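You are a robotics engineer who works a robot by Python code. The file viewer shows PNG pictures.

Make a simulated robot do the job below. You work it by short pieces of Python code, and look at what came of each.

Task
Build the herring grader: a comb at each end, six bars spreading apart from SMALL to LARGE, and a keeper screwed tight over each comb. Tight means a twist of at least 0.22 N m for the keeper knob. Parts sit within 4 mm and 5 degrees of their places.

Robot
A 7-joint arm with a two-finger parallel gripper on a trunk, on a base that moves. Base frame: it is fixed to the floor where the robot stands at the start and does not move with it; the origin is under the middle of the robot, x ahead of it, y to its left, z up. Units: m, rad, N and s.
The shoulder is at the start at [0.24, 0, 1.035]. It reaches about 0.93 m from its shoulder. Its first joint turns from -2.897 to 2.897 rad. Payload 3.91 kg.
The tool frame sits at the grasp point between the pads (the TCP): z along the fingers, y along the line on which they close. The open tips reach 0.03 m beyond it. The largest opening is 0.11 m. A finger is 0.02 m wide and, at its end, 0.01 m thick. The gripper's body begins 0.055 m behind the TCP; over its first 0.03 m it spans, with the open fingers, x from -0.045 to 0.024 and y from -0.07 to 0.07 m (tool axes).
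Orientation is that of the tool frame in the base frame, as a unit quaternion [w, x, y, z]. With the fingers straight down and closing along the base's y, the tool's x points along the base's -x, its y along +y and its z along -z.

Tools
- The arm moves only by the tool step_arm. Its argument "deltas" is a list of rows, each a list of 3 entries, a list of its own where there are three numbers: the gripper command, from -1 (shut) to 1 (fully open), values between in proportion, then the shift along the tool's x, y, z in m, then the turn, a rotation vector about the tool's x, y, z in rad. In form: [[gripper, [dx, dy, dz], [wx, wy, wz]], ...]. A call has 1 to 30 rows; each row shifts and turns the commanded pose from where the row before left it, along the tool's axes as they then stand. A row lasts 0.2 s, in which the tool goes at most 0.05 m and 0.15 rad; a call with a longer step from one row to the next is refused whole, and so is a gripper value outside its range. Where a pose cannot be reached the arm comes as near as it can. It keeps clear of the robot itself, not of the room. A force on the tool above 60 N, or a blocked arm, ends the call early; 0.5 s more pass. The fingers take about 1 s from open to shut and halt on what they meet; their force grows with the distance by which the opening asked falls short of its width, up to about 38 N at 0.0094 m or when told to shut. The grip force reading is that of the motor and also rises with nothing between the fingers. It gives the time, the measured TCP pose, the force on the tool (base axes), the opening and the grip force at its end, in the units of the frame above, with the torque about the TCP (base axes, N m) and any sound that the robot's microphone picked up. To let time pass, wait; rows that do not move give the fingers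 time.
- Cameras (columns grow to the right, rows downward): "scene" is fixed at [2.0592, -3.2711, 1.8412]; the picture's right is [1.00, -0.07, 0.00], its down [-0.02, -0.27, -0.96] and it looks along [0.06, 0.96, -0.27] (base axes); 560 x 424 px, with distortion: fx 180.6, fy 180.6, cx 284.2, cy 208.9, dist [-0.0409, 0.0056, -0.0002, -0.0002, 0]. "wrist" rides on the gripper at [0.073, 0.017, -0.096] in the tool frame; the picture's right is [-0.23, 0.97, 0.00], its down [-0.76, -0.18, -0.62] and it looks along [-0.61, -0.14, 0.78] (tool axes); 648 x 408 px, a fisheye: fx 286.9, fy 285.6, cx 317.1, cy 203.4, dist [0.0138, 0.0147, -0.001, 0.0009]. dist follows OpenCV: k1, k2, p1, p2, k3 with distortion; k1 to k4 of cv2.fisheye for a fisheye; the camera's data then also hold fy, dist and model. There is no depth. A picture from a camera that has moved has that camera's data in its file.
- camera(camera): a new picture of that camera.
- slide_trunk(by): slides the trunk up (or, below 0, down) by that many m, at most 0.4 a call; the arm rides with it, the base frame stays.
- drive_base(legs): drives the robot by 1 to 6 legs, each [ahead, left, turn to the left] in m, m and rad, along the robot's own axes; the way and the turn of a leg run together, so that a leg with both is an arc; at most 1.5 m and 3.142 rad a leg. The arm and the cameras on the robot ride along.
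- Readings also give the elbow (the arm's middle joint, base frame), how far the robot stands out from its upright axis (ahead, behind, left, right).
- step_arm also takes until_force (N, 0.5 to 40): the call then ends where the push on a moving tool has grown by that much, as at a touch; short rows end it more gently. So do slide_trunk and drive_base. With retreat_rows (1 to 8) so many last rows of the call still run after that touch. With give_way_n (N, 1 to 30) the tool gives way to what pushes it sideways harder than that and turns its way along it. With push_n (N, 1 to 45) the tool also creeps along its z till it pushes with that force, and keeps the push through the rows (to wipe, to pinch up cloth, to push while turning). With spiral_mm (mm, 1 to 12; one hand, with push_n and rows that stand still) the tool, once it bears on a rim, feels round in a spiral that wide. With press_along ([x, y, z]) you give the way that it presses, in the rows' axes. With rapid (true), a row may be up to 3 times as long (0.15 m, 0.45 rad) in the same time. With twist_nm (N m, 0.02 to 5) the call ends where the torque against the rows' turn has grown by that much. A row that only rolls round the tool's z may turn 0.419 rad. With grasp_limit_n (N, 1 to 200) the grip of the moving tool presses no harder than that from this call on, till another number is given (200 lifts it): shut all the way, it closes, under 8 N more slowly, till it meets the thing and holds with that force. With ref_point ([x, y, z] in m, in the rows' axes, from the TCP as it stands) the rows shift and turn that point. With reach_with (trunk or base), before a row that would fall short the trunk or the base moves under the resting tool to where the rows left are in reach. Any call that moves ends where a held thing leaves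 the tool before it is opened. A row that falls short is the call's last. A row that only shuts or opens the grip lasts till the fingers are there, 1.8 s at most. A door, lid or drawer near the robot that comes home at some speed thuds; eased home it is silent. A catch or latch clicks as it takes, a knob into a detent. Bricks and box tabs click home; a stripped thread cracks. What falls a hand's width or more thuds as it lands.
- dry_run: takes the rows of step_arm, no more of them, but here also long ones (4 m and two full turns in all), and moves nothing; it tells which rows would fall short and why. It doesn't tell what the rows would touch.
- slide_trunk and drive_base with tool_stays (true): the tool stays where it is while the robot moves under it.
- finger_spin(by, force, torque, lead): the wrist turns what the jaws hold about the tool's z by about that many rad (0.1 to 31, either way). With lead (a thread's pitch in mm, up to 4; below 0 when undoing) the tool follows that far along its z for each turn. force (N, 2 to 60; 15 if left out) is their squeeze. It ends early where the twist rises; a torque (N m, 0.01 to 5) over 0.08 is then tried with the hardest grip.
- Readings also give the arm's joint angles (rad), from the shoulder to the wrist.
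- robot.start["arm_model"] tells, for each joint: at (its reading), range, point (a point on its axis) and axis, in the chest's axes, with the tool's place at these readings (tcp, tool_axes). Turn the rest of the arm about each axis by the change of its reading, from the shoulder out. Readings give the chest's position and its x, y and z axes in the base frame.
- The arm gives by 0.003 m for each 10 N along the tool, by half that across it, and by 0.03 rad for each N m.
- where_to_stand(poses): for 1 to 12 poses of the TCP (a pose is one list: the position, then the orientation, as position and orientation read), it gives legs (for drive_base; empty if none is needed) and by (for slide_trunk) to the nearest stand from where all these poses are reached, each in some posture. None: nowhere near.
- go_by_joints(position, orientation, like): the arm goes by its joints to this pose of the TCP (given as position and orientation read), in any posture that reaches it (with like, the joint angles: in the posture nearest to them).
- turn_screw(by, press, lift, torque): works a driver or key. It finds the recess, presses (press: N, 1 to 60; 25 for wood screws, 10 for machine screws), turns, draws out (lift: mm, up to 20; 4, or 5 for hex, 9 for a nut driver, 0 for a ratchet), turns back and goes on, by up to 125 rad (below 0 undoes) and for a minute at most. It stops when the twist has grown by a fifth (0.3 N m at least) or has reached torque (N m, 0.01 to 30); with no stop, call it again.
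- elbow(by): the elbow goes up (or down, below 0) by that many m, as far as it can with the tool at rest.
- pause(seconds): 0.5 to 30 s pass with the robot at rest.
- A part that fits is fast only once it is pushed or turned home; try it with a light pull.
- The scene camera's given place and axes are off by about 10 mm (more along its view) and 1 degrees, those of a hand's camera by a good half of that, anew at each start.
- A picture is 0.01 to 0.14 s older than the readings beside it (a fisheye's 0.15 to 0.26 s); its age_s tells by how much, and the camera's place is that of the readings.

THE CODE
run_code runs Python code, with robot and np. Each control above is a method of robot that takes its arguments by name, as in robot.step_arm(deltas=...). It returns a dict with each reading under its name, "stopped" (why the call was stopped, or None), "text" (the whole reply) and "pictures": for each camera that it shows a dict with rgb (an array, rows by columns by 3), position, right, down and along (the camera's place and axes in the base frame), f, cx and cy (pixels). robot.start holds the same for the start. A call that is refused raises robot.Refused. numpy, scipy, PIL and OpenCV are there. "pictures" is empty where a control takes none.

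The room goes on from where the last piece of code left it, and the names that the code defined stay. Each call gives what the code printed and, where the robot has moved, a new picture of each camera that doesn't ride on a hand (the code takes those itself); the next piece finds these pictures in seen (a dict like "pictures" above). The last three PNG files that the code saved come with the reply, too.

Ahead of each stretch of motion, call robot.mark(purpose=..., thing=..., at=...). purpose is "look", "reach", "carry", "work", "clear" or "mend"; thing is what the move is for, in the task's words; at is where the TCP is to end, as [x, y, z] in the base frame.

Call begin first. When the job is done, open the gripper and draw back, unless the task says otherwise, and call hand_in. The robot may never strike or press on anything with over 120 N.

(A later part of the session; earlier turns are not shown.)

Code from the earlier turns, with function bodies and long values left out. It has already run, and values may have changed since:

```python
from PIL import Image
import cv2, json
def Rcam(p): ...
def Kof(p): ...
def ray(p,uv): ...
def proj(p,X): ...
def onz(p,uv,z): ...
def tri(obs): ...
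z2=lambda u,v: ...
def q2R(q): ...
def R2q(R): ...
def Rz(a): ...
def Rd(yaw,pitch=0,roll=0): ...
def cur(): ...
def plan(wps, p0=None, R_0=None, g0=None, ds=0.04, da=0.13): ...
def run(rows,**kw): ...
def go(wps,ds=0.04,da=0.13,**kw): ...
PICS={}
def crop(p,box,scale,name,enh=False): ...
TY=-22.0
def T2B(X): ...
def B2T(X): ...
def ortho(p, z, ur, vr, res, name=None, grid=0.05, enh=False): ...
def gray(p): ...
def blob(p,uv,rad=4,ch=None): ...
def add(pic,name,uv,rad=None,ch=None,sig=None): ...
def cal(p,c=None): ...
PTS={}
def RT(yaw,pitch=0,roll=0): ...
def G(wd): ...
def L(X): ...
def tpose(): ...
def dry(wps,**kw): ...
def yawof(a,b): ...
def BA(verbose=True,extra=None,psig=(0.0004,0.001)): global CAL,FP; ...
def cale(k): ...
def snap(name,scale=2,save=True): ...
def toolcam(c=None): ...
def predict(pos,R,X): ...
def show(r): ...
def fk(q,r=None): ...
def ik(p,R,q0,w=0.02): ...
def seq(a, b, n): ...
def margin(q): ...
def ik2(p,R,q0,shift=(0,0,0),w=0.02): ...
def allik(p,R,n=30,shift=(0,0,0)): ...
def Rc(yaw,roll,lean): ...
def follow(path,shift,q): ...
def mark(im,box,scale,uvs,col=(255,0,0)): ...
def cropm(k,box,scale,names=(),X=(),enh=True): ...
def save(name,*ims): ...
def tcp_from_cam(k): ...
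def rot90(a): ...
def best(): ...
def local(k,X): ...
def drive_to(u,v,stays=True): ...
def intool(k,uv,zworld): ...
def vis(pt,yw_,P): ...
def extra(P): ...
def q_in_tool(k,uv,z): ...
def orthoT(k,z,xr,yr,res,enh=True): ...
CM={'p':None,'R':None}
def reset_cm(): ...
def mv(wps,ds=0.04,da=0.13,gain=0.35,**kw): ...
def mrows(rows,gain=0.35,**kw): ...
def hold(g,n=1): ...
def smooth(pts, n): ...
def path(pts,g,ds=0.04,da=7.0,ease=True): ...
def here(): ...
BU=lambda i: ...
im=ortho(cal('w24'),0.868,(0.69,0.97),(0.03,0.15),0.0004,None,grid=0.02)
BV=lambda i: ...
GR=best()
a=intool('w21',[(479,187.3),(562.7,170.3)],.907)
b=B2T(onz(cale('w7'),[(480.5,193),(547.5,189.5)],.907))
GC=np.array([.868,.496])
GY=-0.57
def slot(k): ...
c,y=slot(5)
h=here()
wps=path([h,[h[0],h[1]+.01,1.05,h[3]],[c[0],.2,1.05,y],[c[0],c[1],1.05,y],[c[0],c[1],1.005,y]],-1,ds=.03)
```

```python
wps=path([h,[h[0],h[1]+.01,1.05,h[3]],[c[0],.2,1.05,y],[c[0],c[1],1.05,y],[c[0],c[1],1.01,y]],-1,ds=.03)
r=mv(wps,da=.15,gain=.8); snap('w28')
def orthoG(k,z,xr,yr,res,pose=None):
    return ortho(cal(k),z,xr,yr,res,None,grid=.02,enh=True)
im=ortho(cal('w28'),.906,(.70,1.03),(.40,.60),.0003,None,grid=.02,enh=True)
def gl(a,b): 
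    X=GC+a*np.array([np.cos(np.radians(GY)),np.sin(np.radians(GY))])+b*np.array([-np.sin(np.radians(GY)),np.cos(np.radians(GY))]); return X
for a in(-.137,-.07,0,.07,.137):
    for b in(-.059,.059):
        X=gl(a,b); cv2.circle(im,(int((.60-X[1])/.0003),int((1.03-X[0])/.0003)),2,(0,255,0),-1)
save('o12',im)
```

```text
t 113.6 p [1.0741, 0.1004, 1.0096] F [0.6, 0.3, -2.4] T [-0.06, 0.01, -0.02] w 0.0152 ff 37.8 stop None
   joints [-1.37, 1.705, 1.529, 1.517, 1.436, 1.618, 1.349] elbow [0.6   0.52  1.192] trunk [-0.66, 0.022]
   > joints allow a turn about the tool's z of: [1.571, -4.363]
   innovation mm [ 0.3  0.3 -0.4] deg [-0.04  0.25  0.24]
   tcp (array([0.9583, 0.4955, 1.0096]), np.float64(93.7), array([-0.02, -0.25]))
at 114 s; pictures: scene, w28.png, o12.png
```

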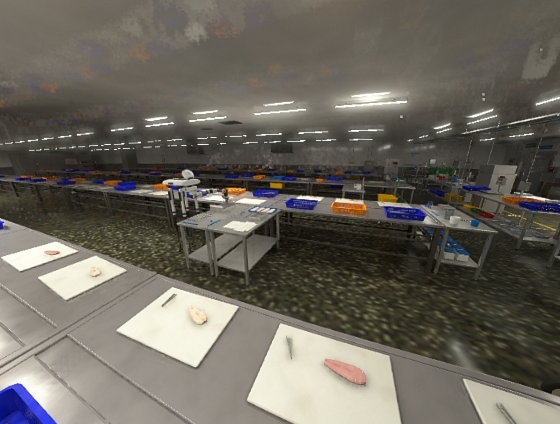

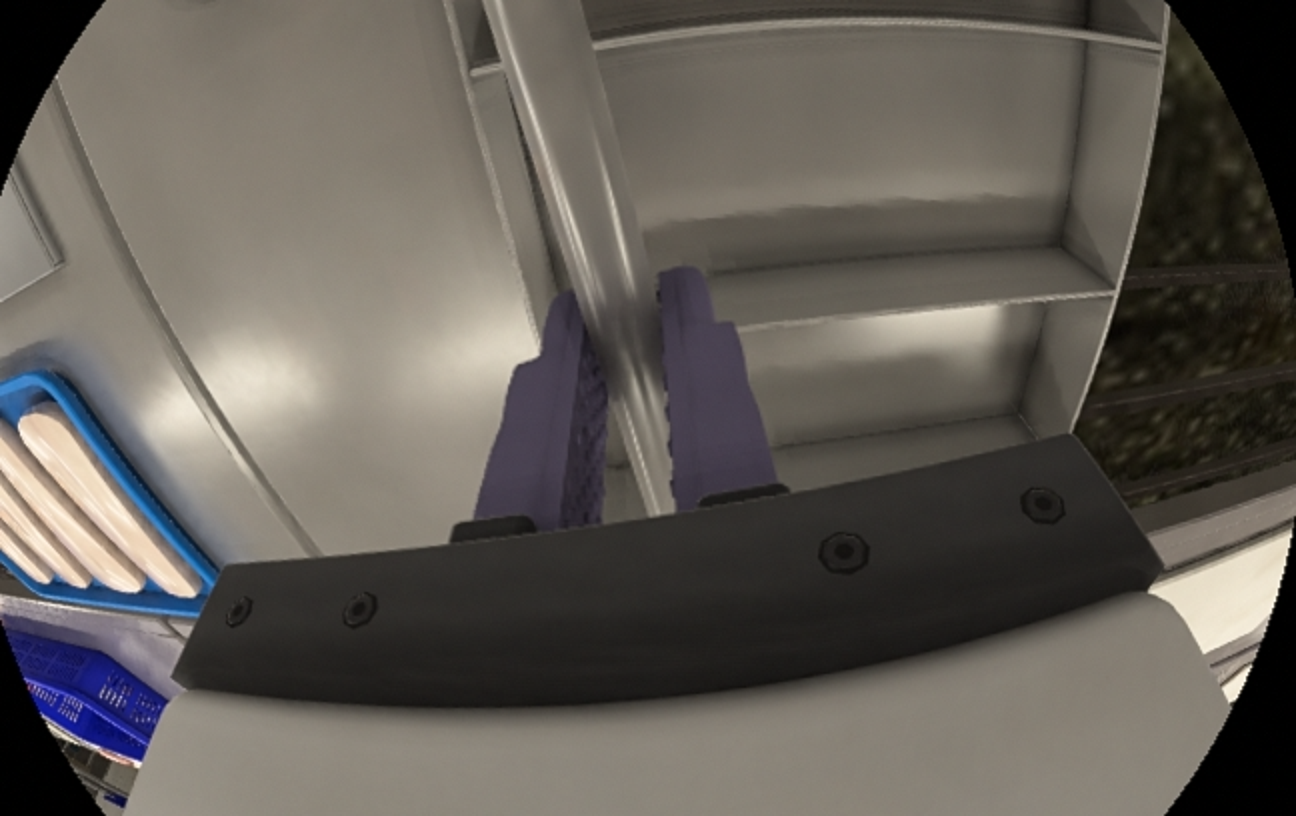

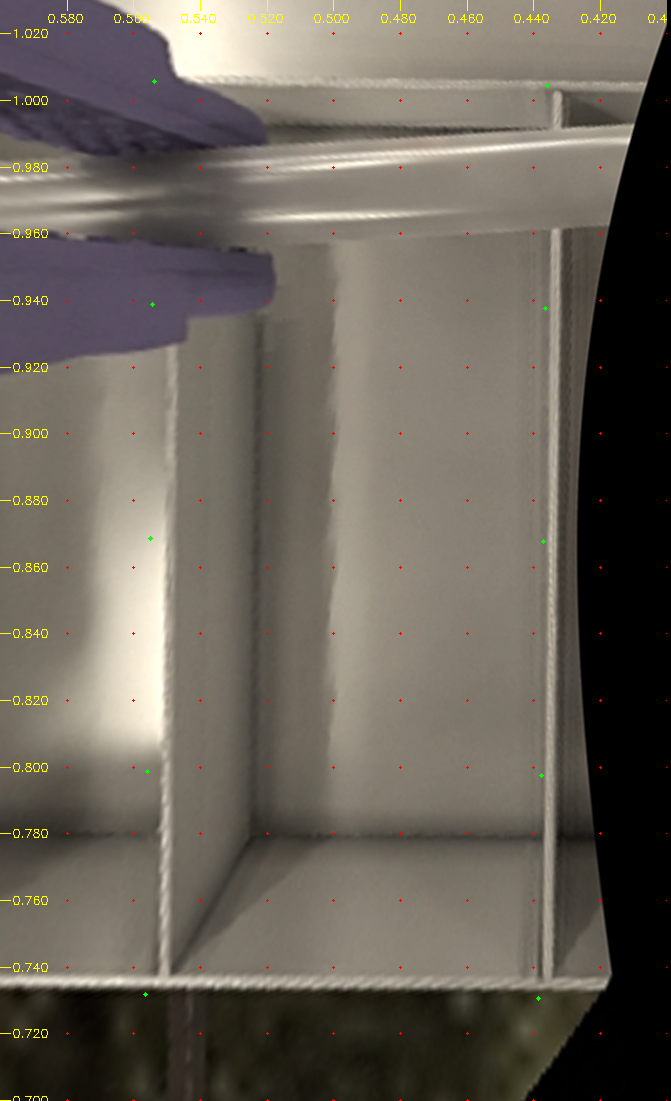

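```python
gs={'d1n':T2B([*gl(-.137,-.059),.903]),'d2n':T2B([*gl(-.137,.059),.903]),'d1f':T2B([*gl(.137,-.059),.903]),'d2f':T2B([*gl(.137,.059),.903])}
cand=[('w1','d1n'),('w1','d2n'),('w6','d1n'),('w6','d2n'),('w7','d1f'),('w7','d2f'),('w20','d2n'),('w21','d1n'),('w21','d2n'),('w23','d1n'),('w28','d1n'),('w28','d2n'),('w28','d1f'),('w13','d1n'),('w14','d2n')]
tiles=[]
for k,n in cand:
    u,v=proj(cale(k),gs[n])[0]; u=int(np.clip(u,14,633));v=int(np.clip(v,14,393)); box=(u-14,v-14,u+14,v+14)
    im=crop(PICS[k],box,10,None,True); cv2.putText(im,k+' '+n,(80,270),0,.6,(0,255,0),2); mark(im,box,10,proj(cale(k),gs[n])); tiles.append(im)
Image.fromarray(np.vstack([np.hstack(tiles[i:i+5]) for i in(0,5,10)])).save('t1.png')
```

```text
at 114 s; pictures: t1.png
```

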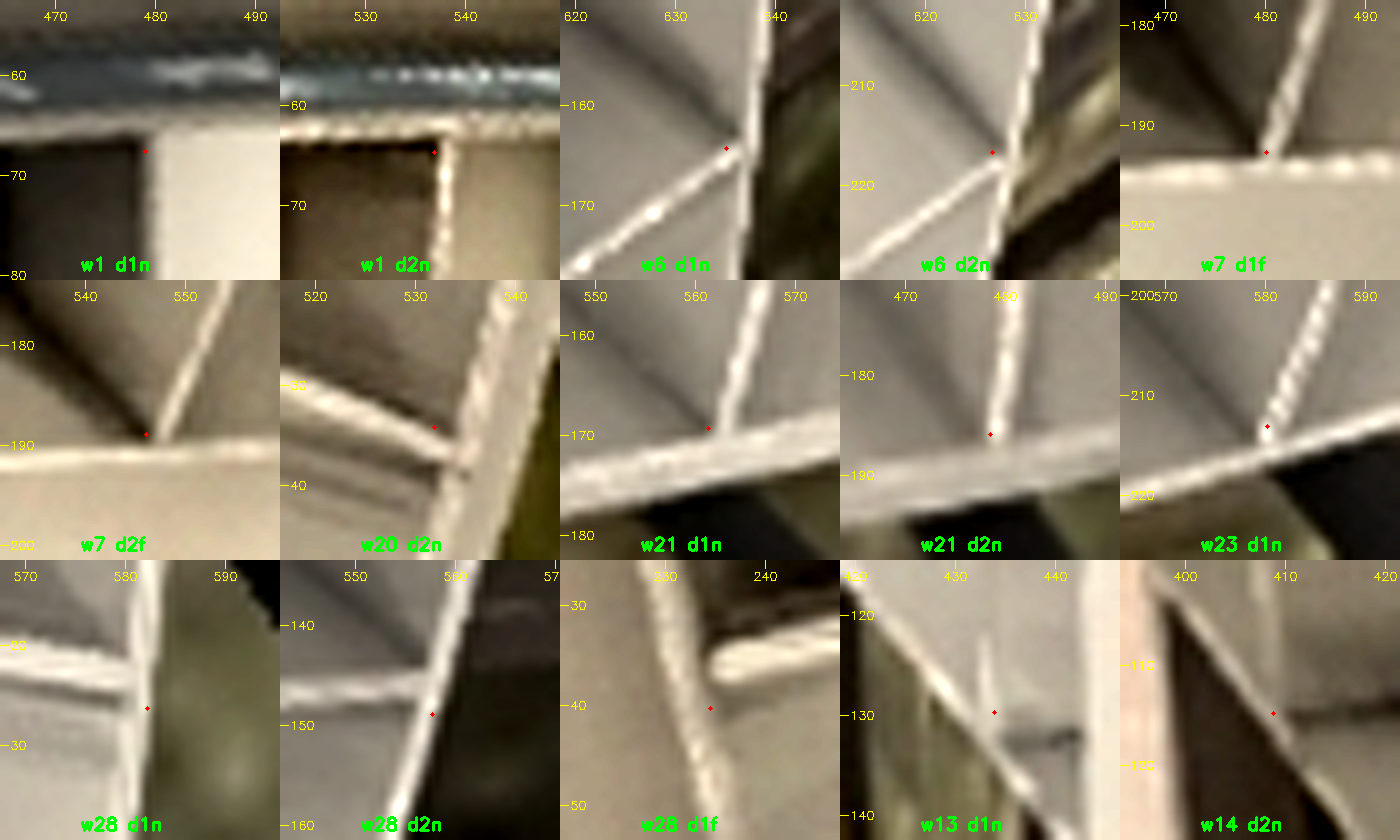

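```python
for k,n,uv_ in [('w1','d1n',(479.5,62.3)),('w1','d2n',(538.2,62.3)),('w6','d1n',(637.3,164.2)),('w6','d2n',(628.7,217.3)),('w7','d1f',(480,194)),('w7','d2f',(547.3,190.8)),('w20','d2n',(534.8,37)),('w21','d1n',(562.6,171)),('w21','d2n',(479,188.2)),('w23','d1n',(579.7,215.7)),('w28','d1n',(581.7,23.3)),('w28','d2n',(558.5,145.7)),('w28','d1f',(231.8,36.7)),('w13','d1n',(433.5,132.5)),('w14','d2n',(409.7,116.8)),('w22','d1n',(552.8,189.2)),('w22','d2n',(466,208))]: add(k,n,uv_,sig=.5)
add('w21','sS',(342.3,112.2),sig=.4)
ex0=extra
def extra2(P): return ex0(P)+[(P['d1n'][2]-P['d1f'][2])/.0003,(P['d1n'][2]-P['d2n'][2])/.0003]
BA(['s','d','nR','kb'],extra=extra2,psig=(0.0009,0.0018))
def pose_est(k):
    q=cale(k); tc=toolcam(); R=Rcam(q)@Rcam(tc).T; return q['position']-R@tc['position'],R
GC=B2T((PTS['sL']+PTS['sS'])/2)[:2]; print('GC',GC,yawof(PTS['sL'],PTS['sS'])-90,np.linalg.norm(PTS['sL']-PTS['sS']),yawof(PTS['d1n'],PTS['d1f']))
t,R=pose_est('w28'); Rt=Rz(TY).T@R; print(B2T(t),np.degrees(np.arctan2(-Rt[1,0],-Rt[0,0])),np.degrees(Rt[:2,2]),slot(5))
print('grasp tilt',np.degrees((Rz(TY).T@GR[1])[:2,2]))
```

```text
CAL mm [-0.1938  3.817   4.3992] deg [-0.0527 -0.0547  0.287 ] sd [0.4508 0.5015 0.642 ] [0.0777 0.0787 0.0741] rms 0.6337600282953124 FP [ 0.0008  0.0096  0.0297 -0.0004 -0.0001]
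d1f [1.0061 0.4346 0.9032] sd [0.9 0.7 0.8] [('w28', 0.1), ('w7', 0.2)]
d1n [0.7273 0.4383 0.9032] sd [0.6 0.7 0.7] [('w1', 2.7), ('w13', 0.3), ('w21', 0.4), ('w22', 0.2), ('w23', 0.1), ('w28', 0.5), ('w6', 0.4)]
d2n [0.7284 0.5573 0.9032] sd [0.6 0.7 0.7] [('w1', 0.2), ('w14', 0.5), ('w20', 0.2), ('w21', 0.1), ('w22', 0.3), ('w28', 0.4), ('w6', 0.6)]
kb1 [ 1.2312 -0.1895  0.8548] sd [1.2 1.5 1.8] [('w2', 0.0), ('w24', 0.1), ('w3', 0.1)]
kb2 [ 1.2346 -0.0599  0.8548] sd [0.9 0.9 1.3] [('w2', 0.1), ('w24', 0.2), ('w3', 0.2), ('w4', 0.0), ('w5', 0.2), ('w6', 0.2), ('w8', 0.3)]
nR [ 1.1507 -0.1645  0.8679] sd [1.1 1.3 2. ] [('w2', 0.1), ('w24', 0.1)]
sL [0.867  0.3054 0.9901] sd [0.4 0.6 0.7] [('w1', 0.8), ('w13', 0.3), ('w14', 0.2), ('w6', 0.6), ('w7', 0.4)]
sLb [0.8665 0.3062 0.9383] sd [0.5 1.  0.9] [('w1', 1.6), ('w13', 1.1), ('w14', 0.8), ('w6', 0.6), ('w7', 0.5)]
sS [0.8707 0.6868 0.9903] sd [0.6 0.7 0.8] [('w1', 0.5), ('w13', 1.2), ('w20', 0.0), ('w21', 0.1)]
GC [0.8688 0.4961] -0.5556025467950434 0.3814394394272624 -0.7433379007281871
[0.9588 0.4964 1.0115] 93.53355710621872 [-0.0159 -0.1128] (array([0.9588, 0.4952]), np.float64(93.94398845800127))
grasp tilt [ 0.0446 -0.1295]
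at 114 s; pictures: none, as the robot has not moved
```

```python
CM['p'],CM['R']=pose_est('w28'); c,y=slot(5)
r=mv([(T2B([c[0],c[1],.995]),RT(y),-1,.005),(T2B([c[0],c[1],.973]),None,-1,.003)],until_force=4); snap('w29');
```

```text
t 116.6 p [1.075, 0.0985, 0.9758] F [-0.8, 0.6, -0.2] T [0.02, 0.01, -0.14] w 0.0152 ff 37.7 stop stopped in row 12: the force on the tool changed by as much as was asked; the commanded pose now lies on the row's line, as far along as the tool got
   joints [-1.368, 1.663, 1.571, 1.527, 1.477, 1.573, 1.335] elbow [0.6   0.52  1.177] trunk [-0.658, 0.024]
   > joints allow a turn about the tool's z of: [1.571, -4.363]
   > stopped in row 12: the force on the tool changed by as much as was asked; the commanded pose now lies on the row's line, as far along as the tool got
   tcp (array([0.9598, 0.494 , 0.9758]), np.float64(93.86), array([ 0.04, -0.16]))
at 117 s; pictures: scene, w29.png
```

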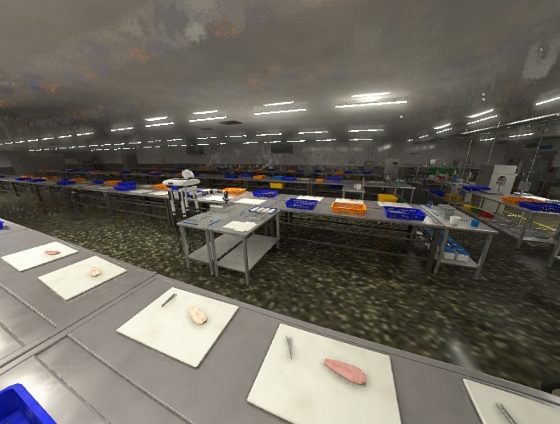

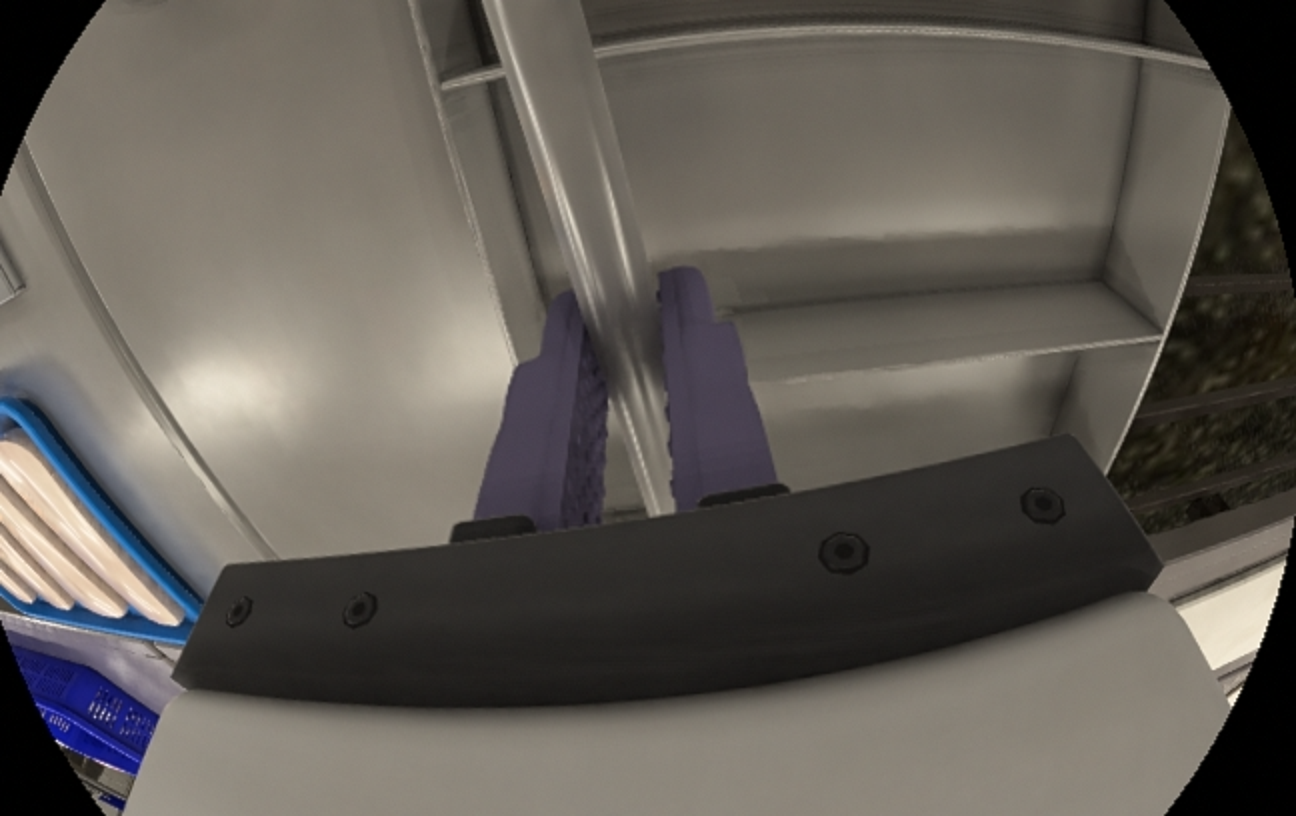

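```python
reset_cm(); h=here()
robot.mark(purpose='clear',thing='bar 1',at=L(T2B([h[0],h[1],1.03])))
mrows(hold(G(.026),1))
robot.mark(purpose='reach',thing='bar 2',at=L(T2B([BU(4),BV(4),.882])))
mv(path([h,[h[0],h[1],1.04,h[3]],[.94,.40,1.06,92],[.93,.29,1.06,91]],G(.03),ds=.04),da=.15,gain=.8); snap('w30');
```

```text
t 117.4 p [1.0765, 0.0983, 0.9759] F [-0.4, 0.0, 0.4] T [-0.01, 0.01, 0.02] w 0.0261 ff 0.0 stop None
   joints [-1.367, 1.663, 1.571, 1.525, 1.475, 1.573, 1.335] elbow [0.599 0.52  1.176] trunk [-0.658, 0.024]
   > mean force: [-0.82, 0.68, 0.12]
   > joints allow a turn about the tool's z of: [1.571, -4.363]
   innovation mm [1.5 0.4 0.1] deg [0. 0. 0.]
   tcp (array([0.9613, 0.4944, 0.9759]), np.float64(93.86), array([ 0.04, -0.16]))
t 119.4 p [0.9704, -0.0813, 1.0591] F [0.7, -0.7, -0.7] T [-0.01, -0.02, 0.03] w 0.0299 ff 0.0 stop None
   joints [-1.246, 1.822, 1.424, 1.925, 1.292, 1.621, 0.836] elbow [0.637 0.498 1.238] trunk [-0.658, 0.024]
   > joints allow a turn about the tool's z of: [2.094, -2.269]
   innovation mm [ 0.2 -1.9 -0.9] deg [ 0.01 -0.41 -0.38]
   tcp (array([0.9302, 0.2881, 1.0591]), np.float64(91.38), array([-0.  ,  0.41]))
at 119 s; pictures: scene, w30.png
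```

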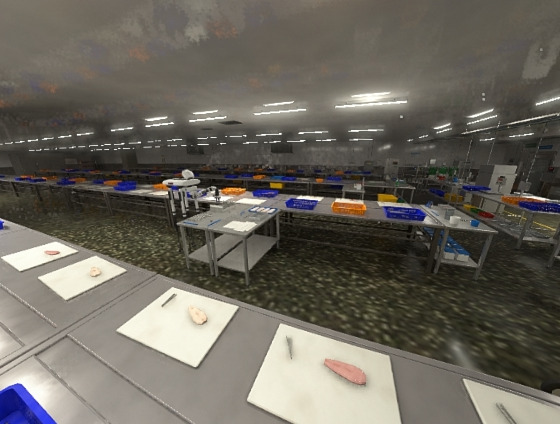

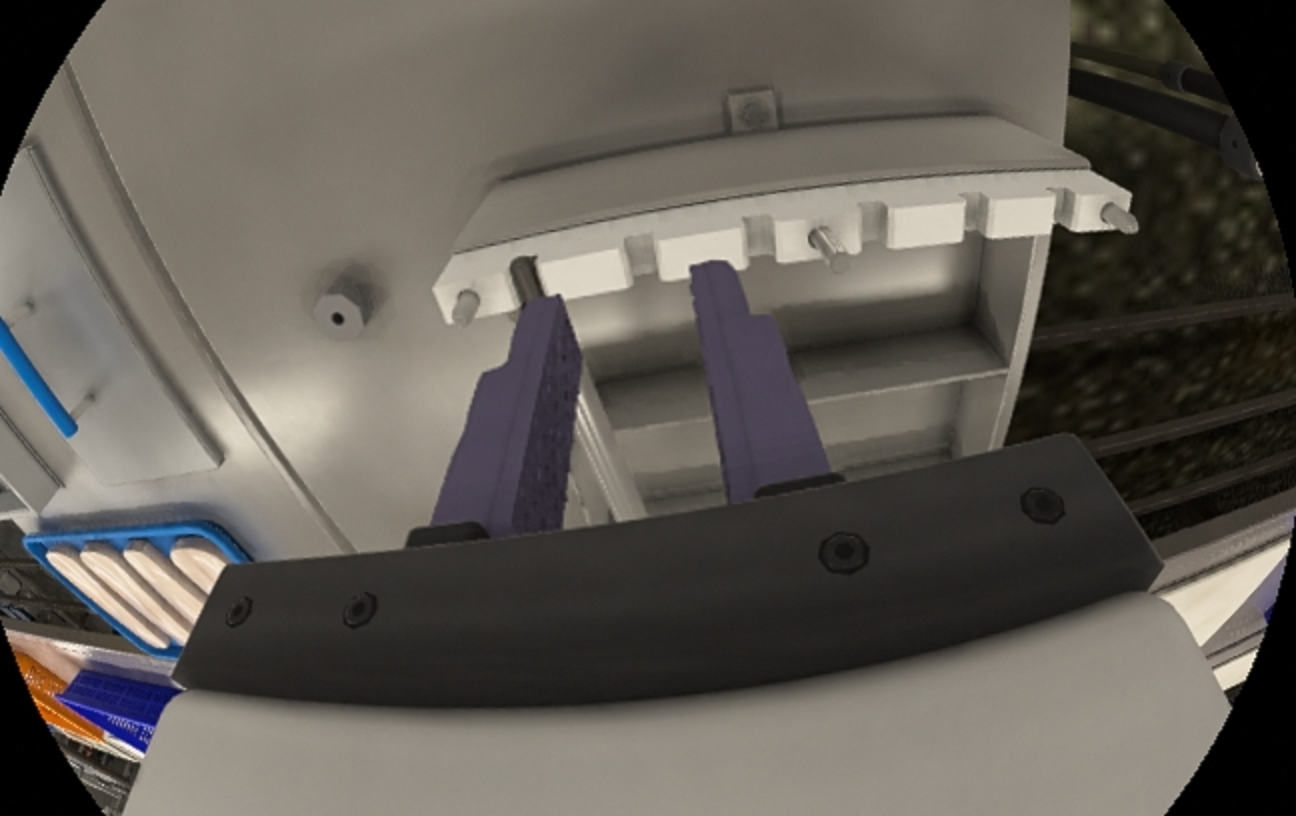

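```python
print(add('w30','nL',(169,159),5)); add('w30','sL',(419,131.5),sig=.6)
a=crop(PICS['w30'],(210,100,340,180),8,None)
b=ortho(cal('w30'),.9625,(.93,1.02),(.28,.34),.00015,None,grid=.01)
save('c22',a,b)
CM['p'],CM['R']=best(); h=here()
mv(path([h,[BU(4)+.01,.1,1.05,90],[BU(4),BV(4),1.0,89.45],[BU(4),BV(4),.925,89.45]],G(.03),ds=.045),da=.15,gain=.8); snap('w31',save=False)
save('o11',orthoT('w31',PICS['w31']['tcp'][0][2]-.866,(-.06,.07),(-.03,.07),.00025),crop(PICS['w31'],(0,0,648,300),1,None))
```

```text
[168.5151 158.8657]
t 122.1 p [0.8052, -0.3945, 0.9282] F [0.0, 0.7, 0.1] T [0.04, 0.02, 0.0] w 0.0299 ff 0.0 stop None
   joints [-0.414, 1.761, 1.735, 1.922, 1.449, 1.351, 0.098] elbow [0.83  0.285 1.204] trunk [-0.658, 0.024]
   > joints allow a turn about the tool's z of: [2.793, -3.142]
   innovation mm [-0.6 -0.2  3.2] deg [0.29 0.19 0.45]
   tcp (array([ 0.8944, -0.0641,  0.9282]), np.float64(89.0), array([ 0.28, -0.19]))
at 122 s; pictures: scene, c22.png, o11.png
```

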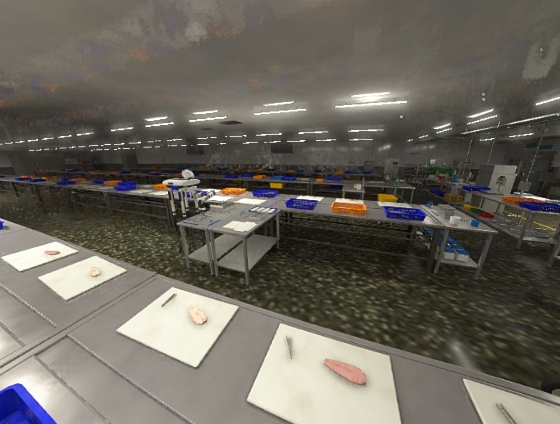

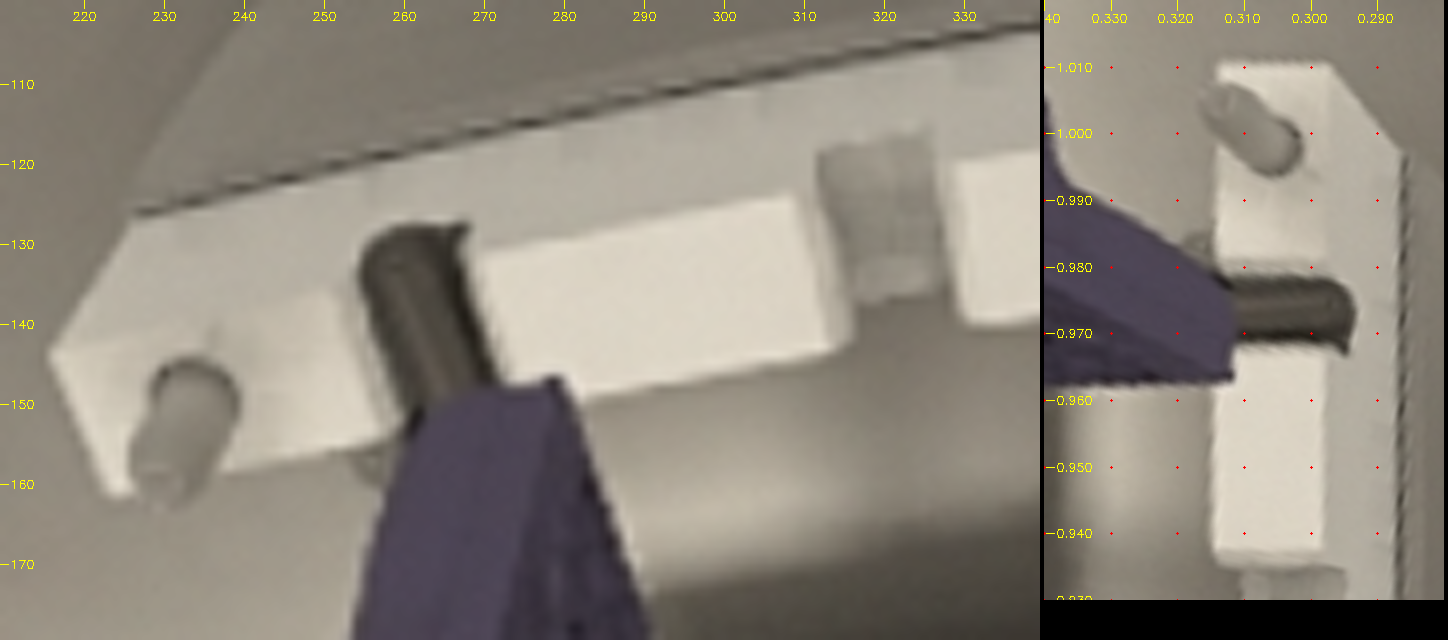

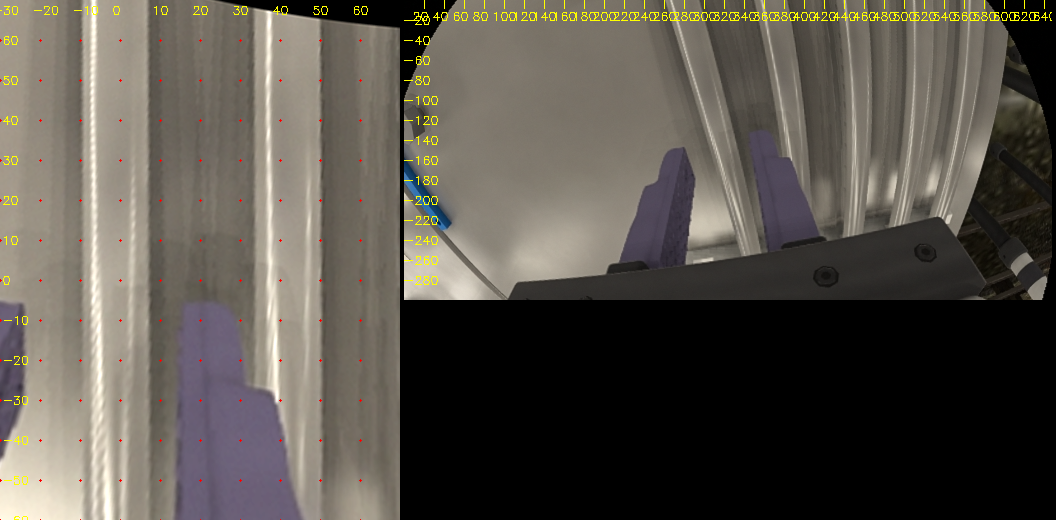

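```python
GY=-0.56
def grab(i,du=0):
    CM['p'],CM['R']=best()
    r=mrows(plan([(T2B([BU(i)+du,BV(i),.90]),RT(89.45),G(.03),.03),(T2B([BU(i)+du,BV(i),.882]),None,G(.03),.01)],p0=CM['p'],R_0=CM['R'])+hold(-1,2),gain=.5)
    snap('g%d'%i,save=False); gr=best(); print('grasp',B2T(gr[0]))
    assert not r['stopped'] and 0.013<r['width']<0.018, 'bad grasp'
    return gr
def carry(i,gr,k=None):
    k=i if k is None else k
    c,y=slot(k); gp=B2T(gr[0]); dv=gp[1]-BV(i)
    CM['p'],CM['R']=gr; h=here()
    robot.mark(purpose='carry',thing='bar %d into the combs'%(6-i),at=L(T2B([c[0],c[1],.976])))
    um=max(c[0],.83)
    r=mv(path([h,[h[0],h[1]+.01,1.05,h[3]],[um,.2,1.055,y],[c[0],c[1],1.055,y],[c[0],c[1],1.012,y]],-1,ds=.032),da=.15,gain=.8)
    assert not r['stopped'],'stopped'
    snap('h%d'%i,save=False); CM['p'],CM['R']=best()
    Rt=Rz(y-89.45)@gr[1]; 
    # keep the grasp's tilt about the closing axis only (the bar was level then)
    tilt=np.degrees(np.arcsin(gr[1][2,0])); R=RT(y,tilt,0)
    if abs(R[2,0]-gr[1][2,0])>1e-4: R=RT(y,-tilt,0)
    zc=0.9623+(gp[2]-0.866)
    return c+[0,dv],R,zc
def lower(c,R,zc):
    r=mv([(T2B([c[0],c[1],zc+.016]),R,-1,.005),(T2B([c[0],c[1],zc-.005]),None,-1,.003)],until_force=4)
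    z=B2T(cur()[0])[2]; print('contact z',z,'expected',zc); return r,z
gr=grab(4,0.0005)
c,R,zc=carry(4,gr); print(c,zc,B2T(CM['p']))
assert np.linalg.norm(B2T(CM['p'])[:2]-c)<.008
lower(c,R,zc); snap('p4');
```

```text
t 123.8 p [0.8069, -0.3943, 0.883] F [1.3, 0.1, 0.1] T [-0.02, 0.0, -0.01] w 0.015 ff 38.5 stop None
   joints [-0.396, 1.702, 1.812, 1.904, 1.518, 1.297, 0.086] elbow [0.833 0.28  1.182] trunk [-0.658, 0.024]
   > mean force: [0.2, 0.01, 0.17]
   > joints allow a turn about the tool's z of: [2.793, -3.142]
   innovation mm [0.4 0.6 1. ] deg [-0.29  0.22 -0.12]
   tcp (array([ 0.8959, -0.0633,  0.883 ]), np.float64(89.57), array([-0.29, -0.22]))
grasp [ 0.8956 -0.0634  0.8826]
t 129.0 p [1.0409, 0.1137, 1.013] F [1.4, 0.2, -2.9] T [0.03, 0.0, -0.03] w 0.015 ff 37.4 stop None
   joints [-1.473, 1.71, 1.515, 1.646, 1.429, 1.614, 1.349] elbow [0.562 0.528 1.197] trunk [-0.658, 0.024]
   > joints allow a turn about the tool's z of: [1.571, -4.363]
   innovation mm [-0.3 -0.3  1. ] deg [ 0.13 -0.19  0.1 ]
   tcp (array([0.9225, 0.4953, 1.013 ]), np.float64(92.05), array([0.12, 0.19]))
[0.9228 0.4961] 0.9788647153667056 [0.9229 0.4952 1.0117]
t 131.7 p [1.0397, 0.1131, 0.9804] F [-0.3, -0.1, -1.8] T [0.04, 0.0, -0.01] w 0.015 ff 38.2 stop stopped in row 11: the force on the tool changed by as much as was asked; the commanded pose now lies on the row's line, as far along as the tool got
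   joints [-1.48, 1.67, 1.557, 1.662, 1.468, 1.571, 1.339] elbow [0.559 0.53  1.182] trunk [-0.658, 0.024]
   > joints allow a turn about the tool's z of: [1.571, -4.363]
   > stopped in row 11: the force on the tool changed by as much as was asked; the commanded pose now lies on the row's line, as far along as the tool got
   tcp (array([0.9216, 0.4943, 0.9804]), np.float64(92.37), array([ 0.39, -0.25]))
contact z 0.9804 expected 0.9788647153667056
at 132 s; pictures: scene, p4.png
```

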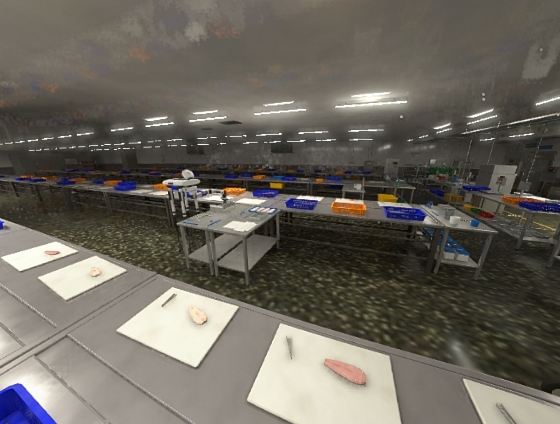

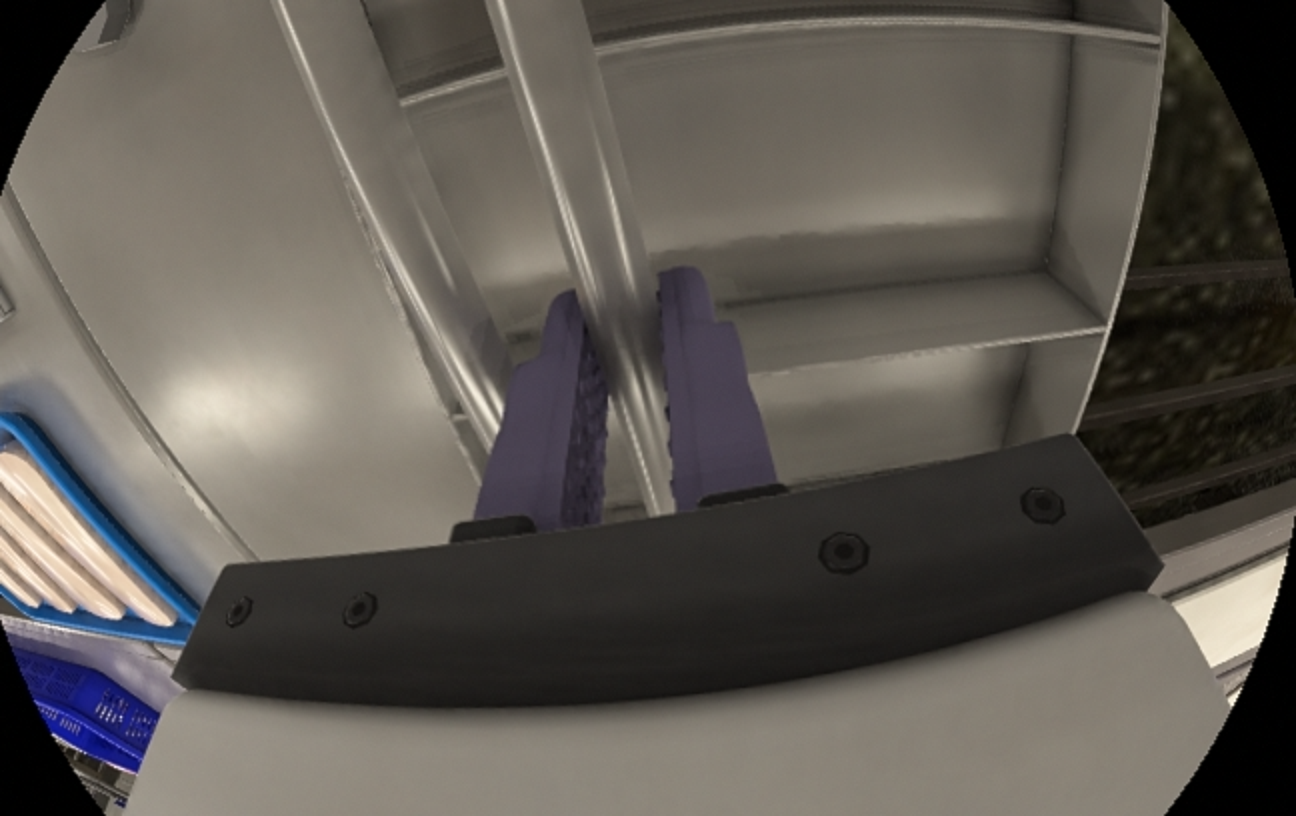

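```python
def release_and_next(i_done,i):
    reset_cm(); h=here()
    robot.mark(purpose='clear',thing='bar %d'%(6-i_done),at=L(T2B([h[0],h[1],1.03])))
    mrows(hold(G(.026),1),gain=.5)
    robot.mark(purpose='reach',thing='bar %d'%(6-i),at=L(T2B([BU(i),BV(i),.882])))
    um=max((h[0]+BU(i))/2,.83)
    wps=path([h,[h[0],h[1],1.045,h[3]],[um,.22,1.06,90],[BU(i),BV(i),1.02,89.45],[BU(i),BV(i),.928,89.45]],G(.028),ds=.045)
    t=robot.dry_run(deltas=plan(wps,p0=CM['p'],R_0=CM['R'],da=.15))['text']; assert 'every row' in t,t
    r=mv(wps,da=.15,gain=.8); assert not r['stopped']
    snap('a%d'%i,save=False)
    p=B2T(best()[0]); print('hover',p); assert np.hypot(p[0]-BU(i),p[1]-BV(i))<.009 and p[2]>.915
def cycle(i):
    release_and_next(i+1,i)
    gr=grab(i,0.0005)
    c,R,zc=carry(i,gr); print(c,zc,B2T(CM['p']))
    assert np.linalg.norm(B2T(CM['p'])[:2]-c)<.008
    lower(c,R,zc); snap('p%d'%i,save=False)
    Image.fromarray(np.vstack([np.hstack([PICS[k%i]['rgb'] for k in ks]) for ks in(('a%d','g%d'),('h%d','p%d'))])).save('cyc.png')
cycle(3)
```

```text
t 132.5 p [1.0401, 0.113, 0.9805] F [-1.0, -0.5, 0.1] T [0.03, 0.01, 0.02] w 0.0261 ff 0.1 stop None
   joints [-1.473, 1.672, 1.559, 1.653, 1.464, 1.578, 1.342] elbow [0.564 0.53  1.18 ] trunk [-0.658, 0.024]
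   > mean force: [-0.2, -0.01, -0.97]
   > joints allow a turn about the tool's z of: [1.571, -4.363]
   innovation mm [0.4 0.1 0.1] deg [-0.57  0.02  0.06]
   tcp (array([0.922 , 0.4944, 0.9805]), np.float64(92.3), array([-0.19, -0.29]))
t 136.4 p [0.7681, -0.3775, 0.9284] F [0.5, -0.2, -0.3] T [0.0, 0.04, -0.01] w 0.0279 ff 0.0 stop None
   joints [-0.426, 1.806, 1.747, 2.046, 1.436, 1.307, -0.01] elbow [0.824 0.288 1.221] trunk [-0.658, 0.024]
   > joints allow a turn about the tool's z of: [2.967, -2.967]
   innovation mm [0.6 1.2 0.4] deg [ 0.03  0.16 -0.12]
   tcp (array([ 0.8536, -0.0623,  0.9284]), np.float64(89.57), array([ 0.03, -0.16]))
hover [ 0.8534 -0.0619  0.9282]
t 138.0 p [0.7676, -0.3792, 0.8835] F [-1.8, 1.0, 3.8] T [0.04, 0.03, 0.01] w 0.0148 ff 37.7 stop None
   joints [-0.394, 1.749, 1.836, 2.03, 1.52, 1.257, -0.031] elbow [0.833 0.28  1.199] trunk [-0.658, 0.024]
   > mean force: [-1.85, 1.32, 3.01]
   > joints allow a turn about the tool's z of: [2.967, -2.967]
   innovation mm [ 0.3 -0.5  1.5] deg [-0.25 -0.03 -0.12]
   tcp (array([ 0.8538, -0.064 ,  0.8835]), np.float64(89.57), array([-0.25,  0.03]))
grasp [ 0.8533 -0.0643  0.8833]
t 143.2 p [1.0083, 0.1278, 1.011] F [0.5, 1.0, -2.7] T [0.0, 0.01, 0.0] w 0.0148 ff 37.9 stop None
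   joints [-1.567, 1.672, 1.47, 1.754, 1.45, 1.653, 1.368] elbow [0.527 0.533 1.18 ] trunk [-0.658, 0.024]
   > joints allow a turn about the tool's z of: [1.571, -4.363]
   innovation mm [ 0.2  0.2 -1. ] deg [-0.13  0.19  0.52]
   tcp (array([0.887 , 0.4962, 1.011 ]), np.float64(89.83), array([-0.13, -0.19]))
[0.8868 0.4952] 0.9795620758490802 [0.8872 0.496  1.0105]
t 146.0 p [1.0071, 0.1263, 0.9786] F [-0.2, 0.3, -2.3] T [0.01, -0.02, -0.03] w 0.0148 ff 37.7 stop stopped in row 10: the force on the tool changed by as much as was asked; the commanded pose now lies on the row's line, as far along as the tool got
   joints [-1.571, 1.634, 1.52, 1.772, 1.499, 1.607, 1.351] elbow [0.527 0.537 1.168] trunk [-0.657, 0.025]
   > joints allow a turn about the tool's z of: [1.571, -4.363]
   > stopped in row 10: the force on the tool changed by as much as was asked; the commanded pose now lies on the row's line, as far along as the tool got
   tcp (array([0.8865, 0.4944, 0.9786]), np.float64(90.4), array([0.03, 0.25]))
contact z 0.9786 expected 0.9795620758490802
at 146 s; pictures: scene, cyc.png
```

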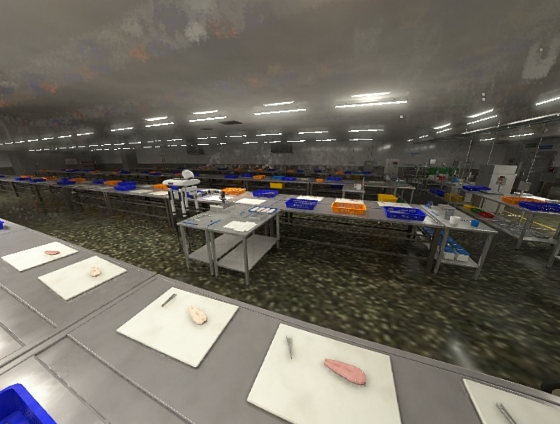

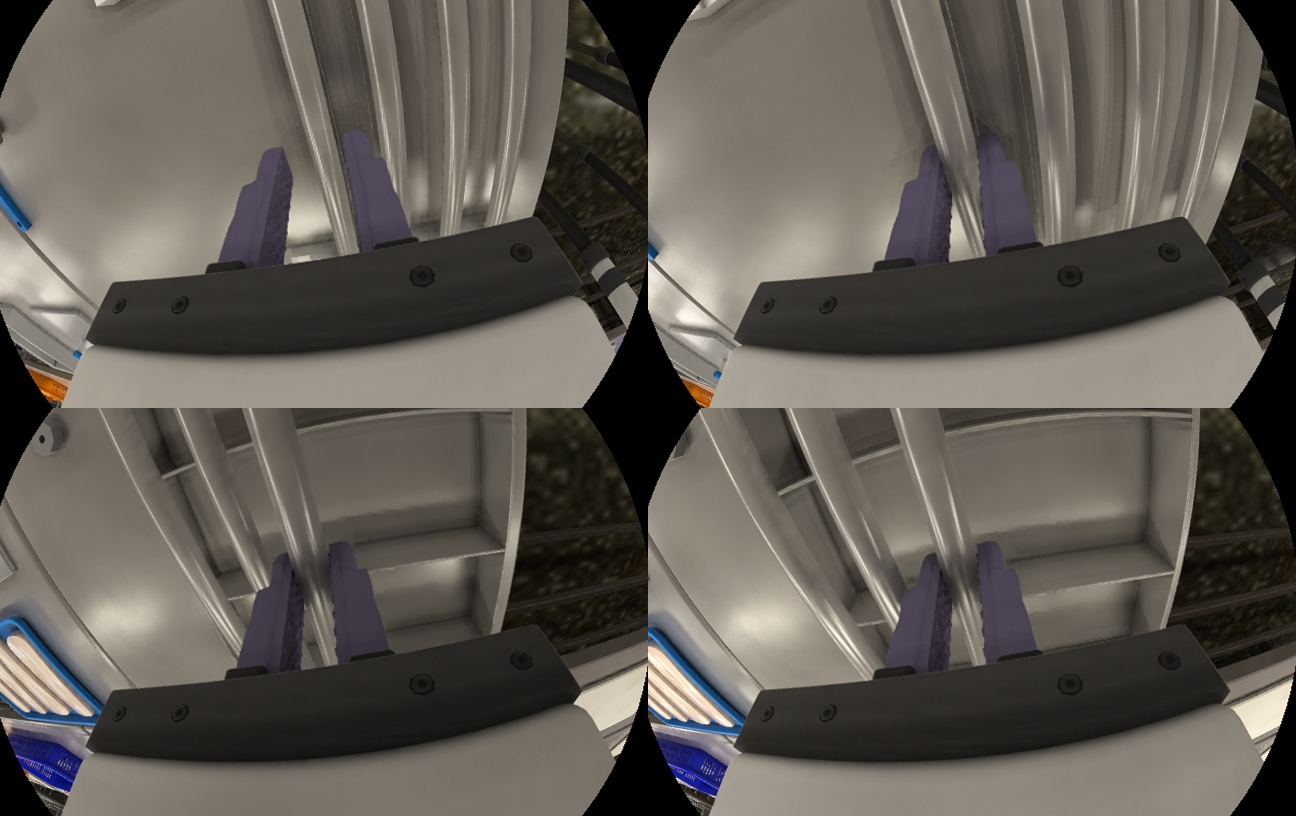

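```python
def cycle(i,du=0):
    release_and_next(i+1,i)
    gr=grab(i,du)
    c,R,zc=carry(i,gr); print(c,zc,B2T(CM['p']))
    assert np.linalg.norm(B2T(CM['p'])[:2]-c)<.008
    lower(c,R,zc); snap('p%d'%i,save=False)
    Image.fromarray(np.vstack([np.hstack([PICS[k%i]['rgb'] for k in ks]) for ks in(('a%d','g%d'),('h%d','p%d'))])).save('cyc.png')
cycle(2)
```

```text
t 146.8 p [1.0073, 0.1264, 0.9785] F [0.3, 0.0, -0.2] T [0.01, -0.01, 0.01] w 0.0259 ff 0.0 stop None
   joints [-1.569, 1.634, 1.52, 1.77, 1.499, 1.607, 1.353] elbow [0.527 0.536 1.169] trunk [-0.657, 0.025]
   > mean force: [-0.06, 0.14, -0.76]
   > joints allow a turn about the tool's z of: [1.571, -4.363]
   innovation mm [ 0.1  0.2 -0.1] deg [ 0.03  0.16 -0.  ]
   tcp (array([0.8866, 0.4945, 0.9785]), np.float64(90.4), array([0.06, 0.1 ]))
t 150.7 p [0.7329, -0.3638, 0.9272] F [-0.2, 0.0, -0.1] T [0.01, -0.05, -0.01] w 0.0278 ff 0.0 stop None
   joints [-0.421, 1.822, 1.742, 2.149, 1.449, 1.295, -0.119] elbow [0.824 0.286 1.226] trunk [-0.657, 0.025]
   > joints allow a turn about the tool's z of: [3.142, -2.967]
   innovation mm [ 4.8  0.3 -0.8] deg [ 0.06 -0.1   0.04]
   tcp (array([ 0.8158, -0.0628,  0.9272]), np.float64(89.41), array([0.06, 0.09]))
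hover [ 0.8152 -0.0631  0.926 ]
t 152.8 p [0.7274, -0.3613, 0.8833] F [0.8, -0.8, -0.4] T [-0.01, 0.0, -0.04] w 0.0147 ff 38.0 stop None
   joints [-0.398, 1.768, 1.836, 2.157, 1.553, 1.239, -0.162] elbow [0.83  0.28  1.203] trunk [-0.657, 0.025]
   > mean force: [0.3, 0.0, 0.32]
   > joints allow a turn about the tool's z of: [3.142, -2.793]
   innovation mm [-1.2  0.6  1.3] deg [ 0.03  0.16 -0.06]
   tcp (array([ 0.8098, -0.0625,  0.8833]), np.float64(89.51), array([ 0.03, -0.16]))
grasp [ 0.8096 -0.0625  0.8833]
t 158.1 p [0.9744, 0.1408, 1.0127] F [0.2, 0.2, -3.0] T [0.03, 0.0, 0.02] w 0.0147 ff 38.1 stop None
   joints [-1.662, 1.646, 1.429, 1.855, 1.459, 1.684, 1.386] elbow [0.495 0.538 1.175] trunk [-0.657, 0.025]
   > joints allow a turn about the tool's z of: [1.571, -4.363]
   innovation mm [-0.1 -0.7  0.7] deg [0.   0.   0.11]
   tcp (array([0.8507, 0.4956, 1.0127]), np.float64(88.43), array([0., 0.]))
[0.8508 0.4969] 0.9795638742381914 [0.8513 0.4959 1.0126]
t 161.1 p [0.9751, 0.1411, 0.978] F [0.3, 0.2, -1.9] T [-0.02, -0.02, -0.02] w 0.0147 ff 37.7 stop stopped in row 11: the force on the tool changed by as much as was asked; the commanded pose now lies on the row's line, as far along as the tool got
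   joints [-1.667, 1.606, 1.489, 1.871, 1.513, 1.639, 1.382] elbow [0.493 0.54  1.156] trunk [-0.656, 0.026]
   > joints allow a turn about the tool's z of: [1.571, -4.363]
   > stopped in row 11: the force on the tool changed by as much as was asked; the commanded pose now lies on the row's line, as far along as the tool got
   tcp (array([0.8512, 0.4961, 0.978 ]), np.float64(88.43), array([0., 0.]))
contact z 0.978 expected 0.9795638742381914
at 161 s; pictures: scene, cyc.png
```

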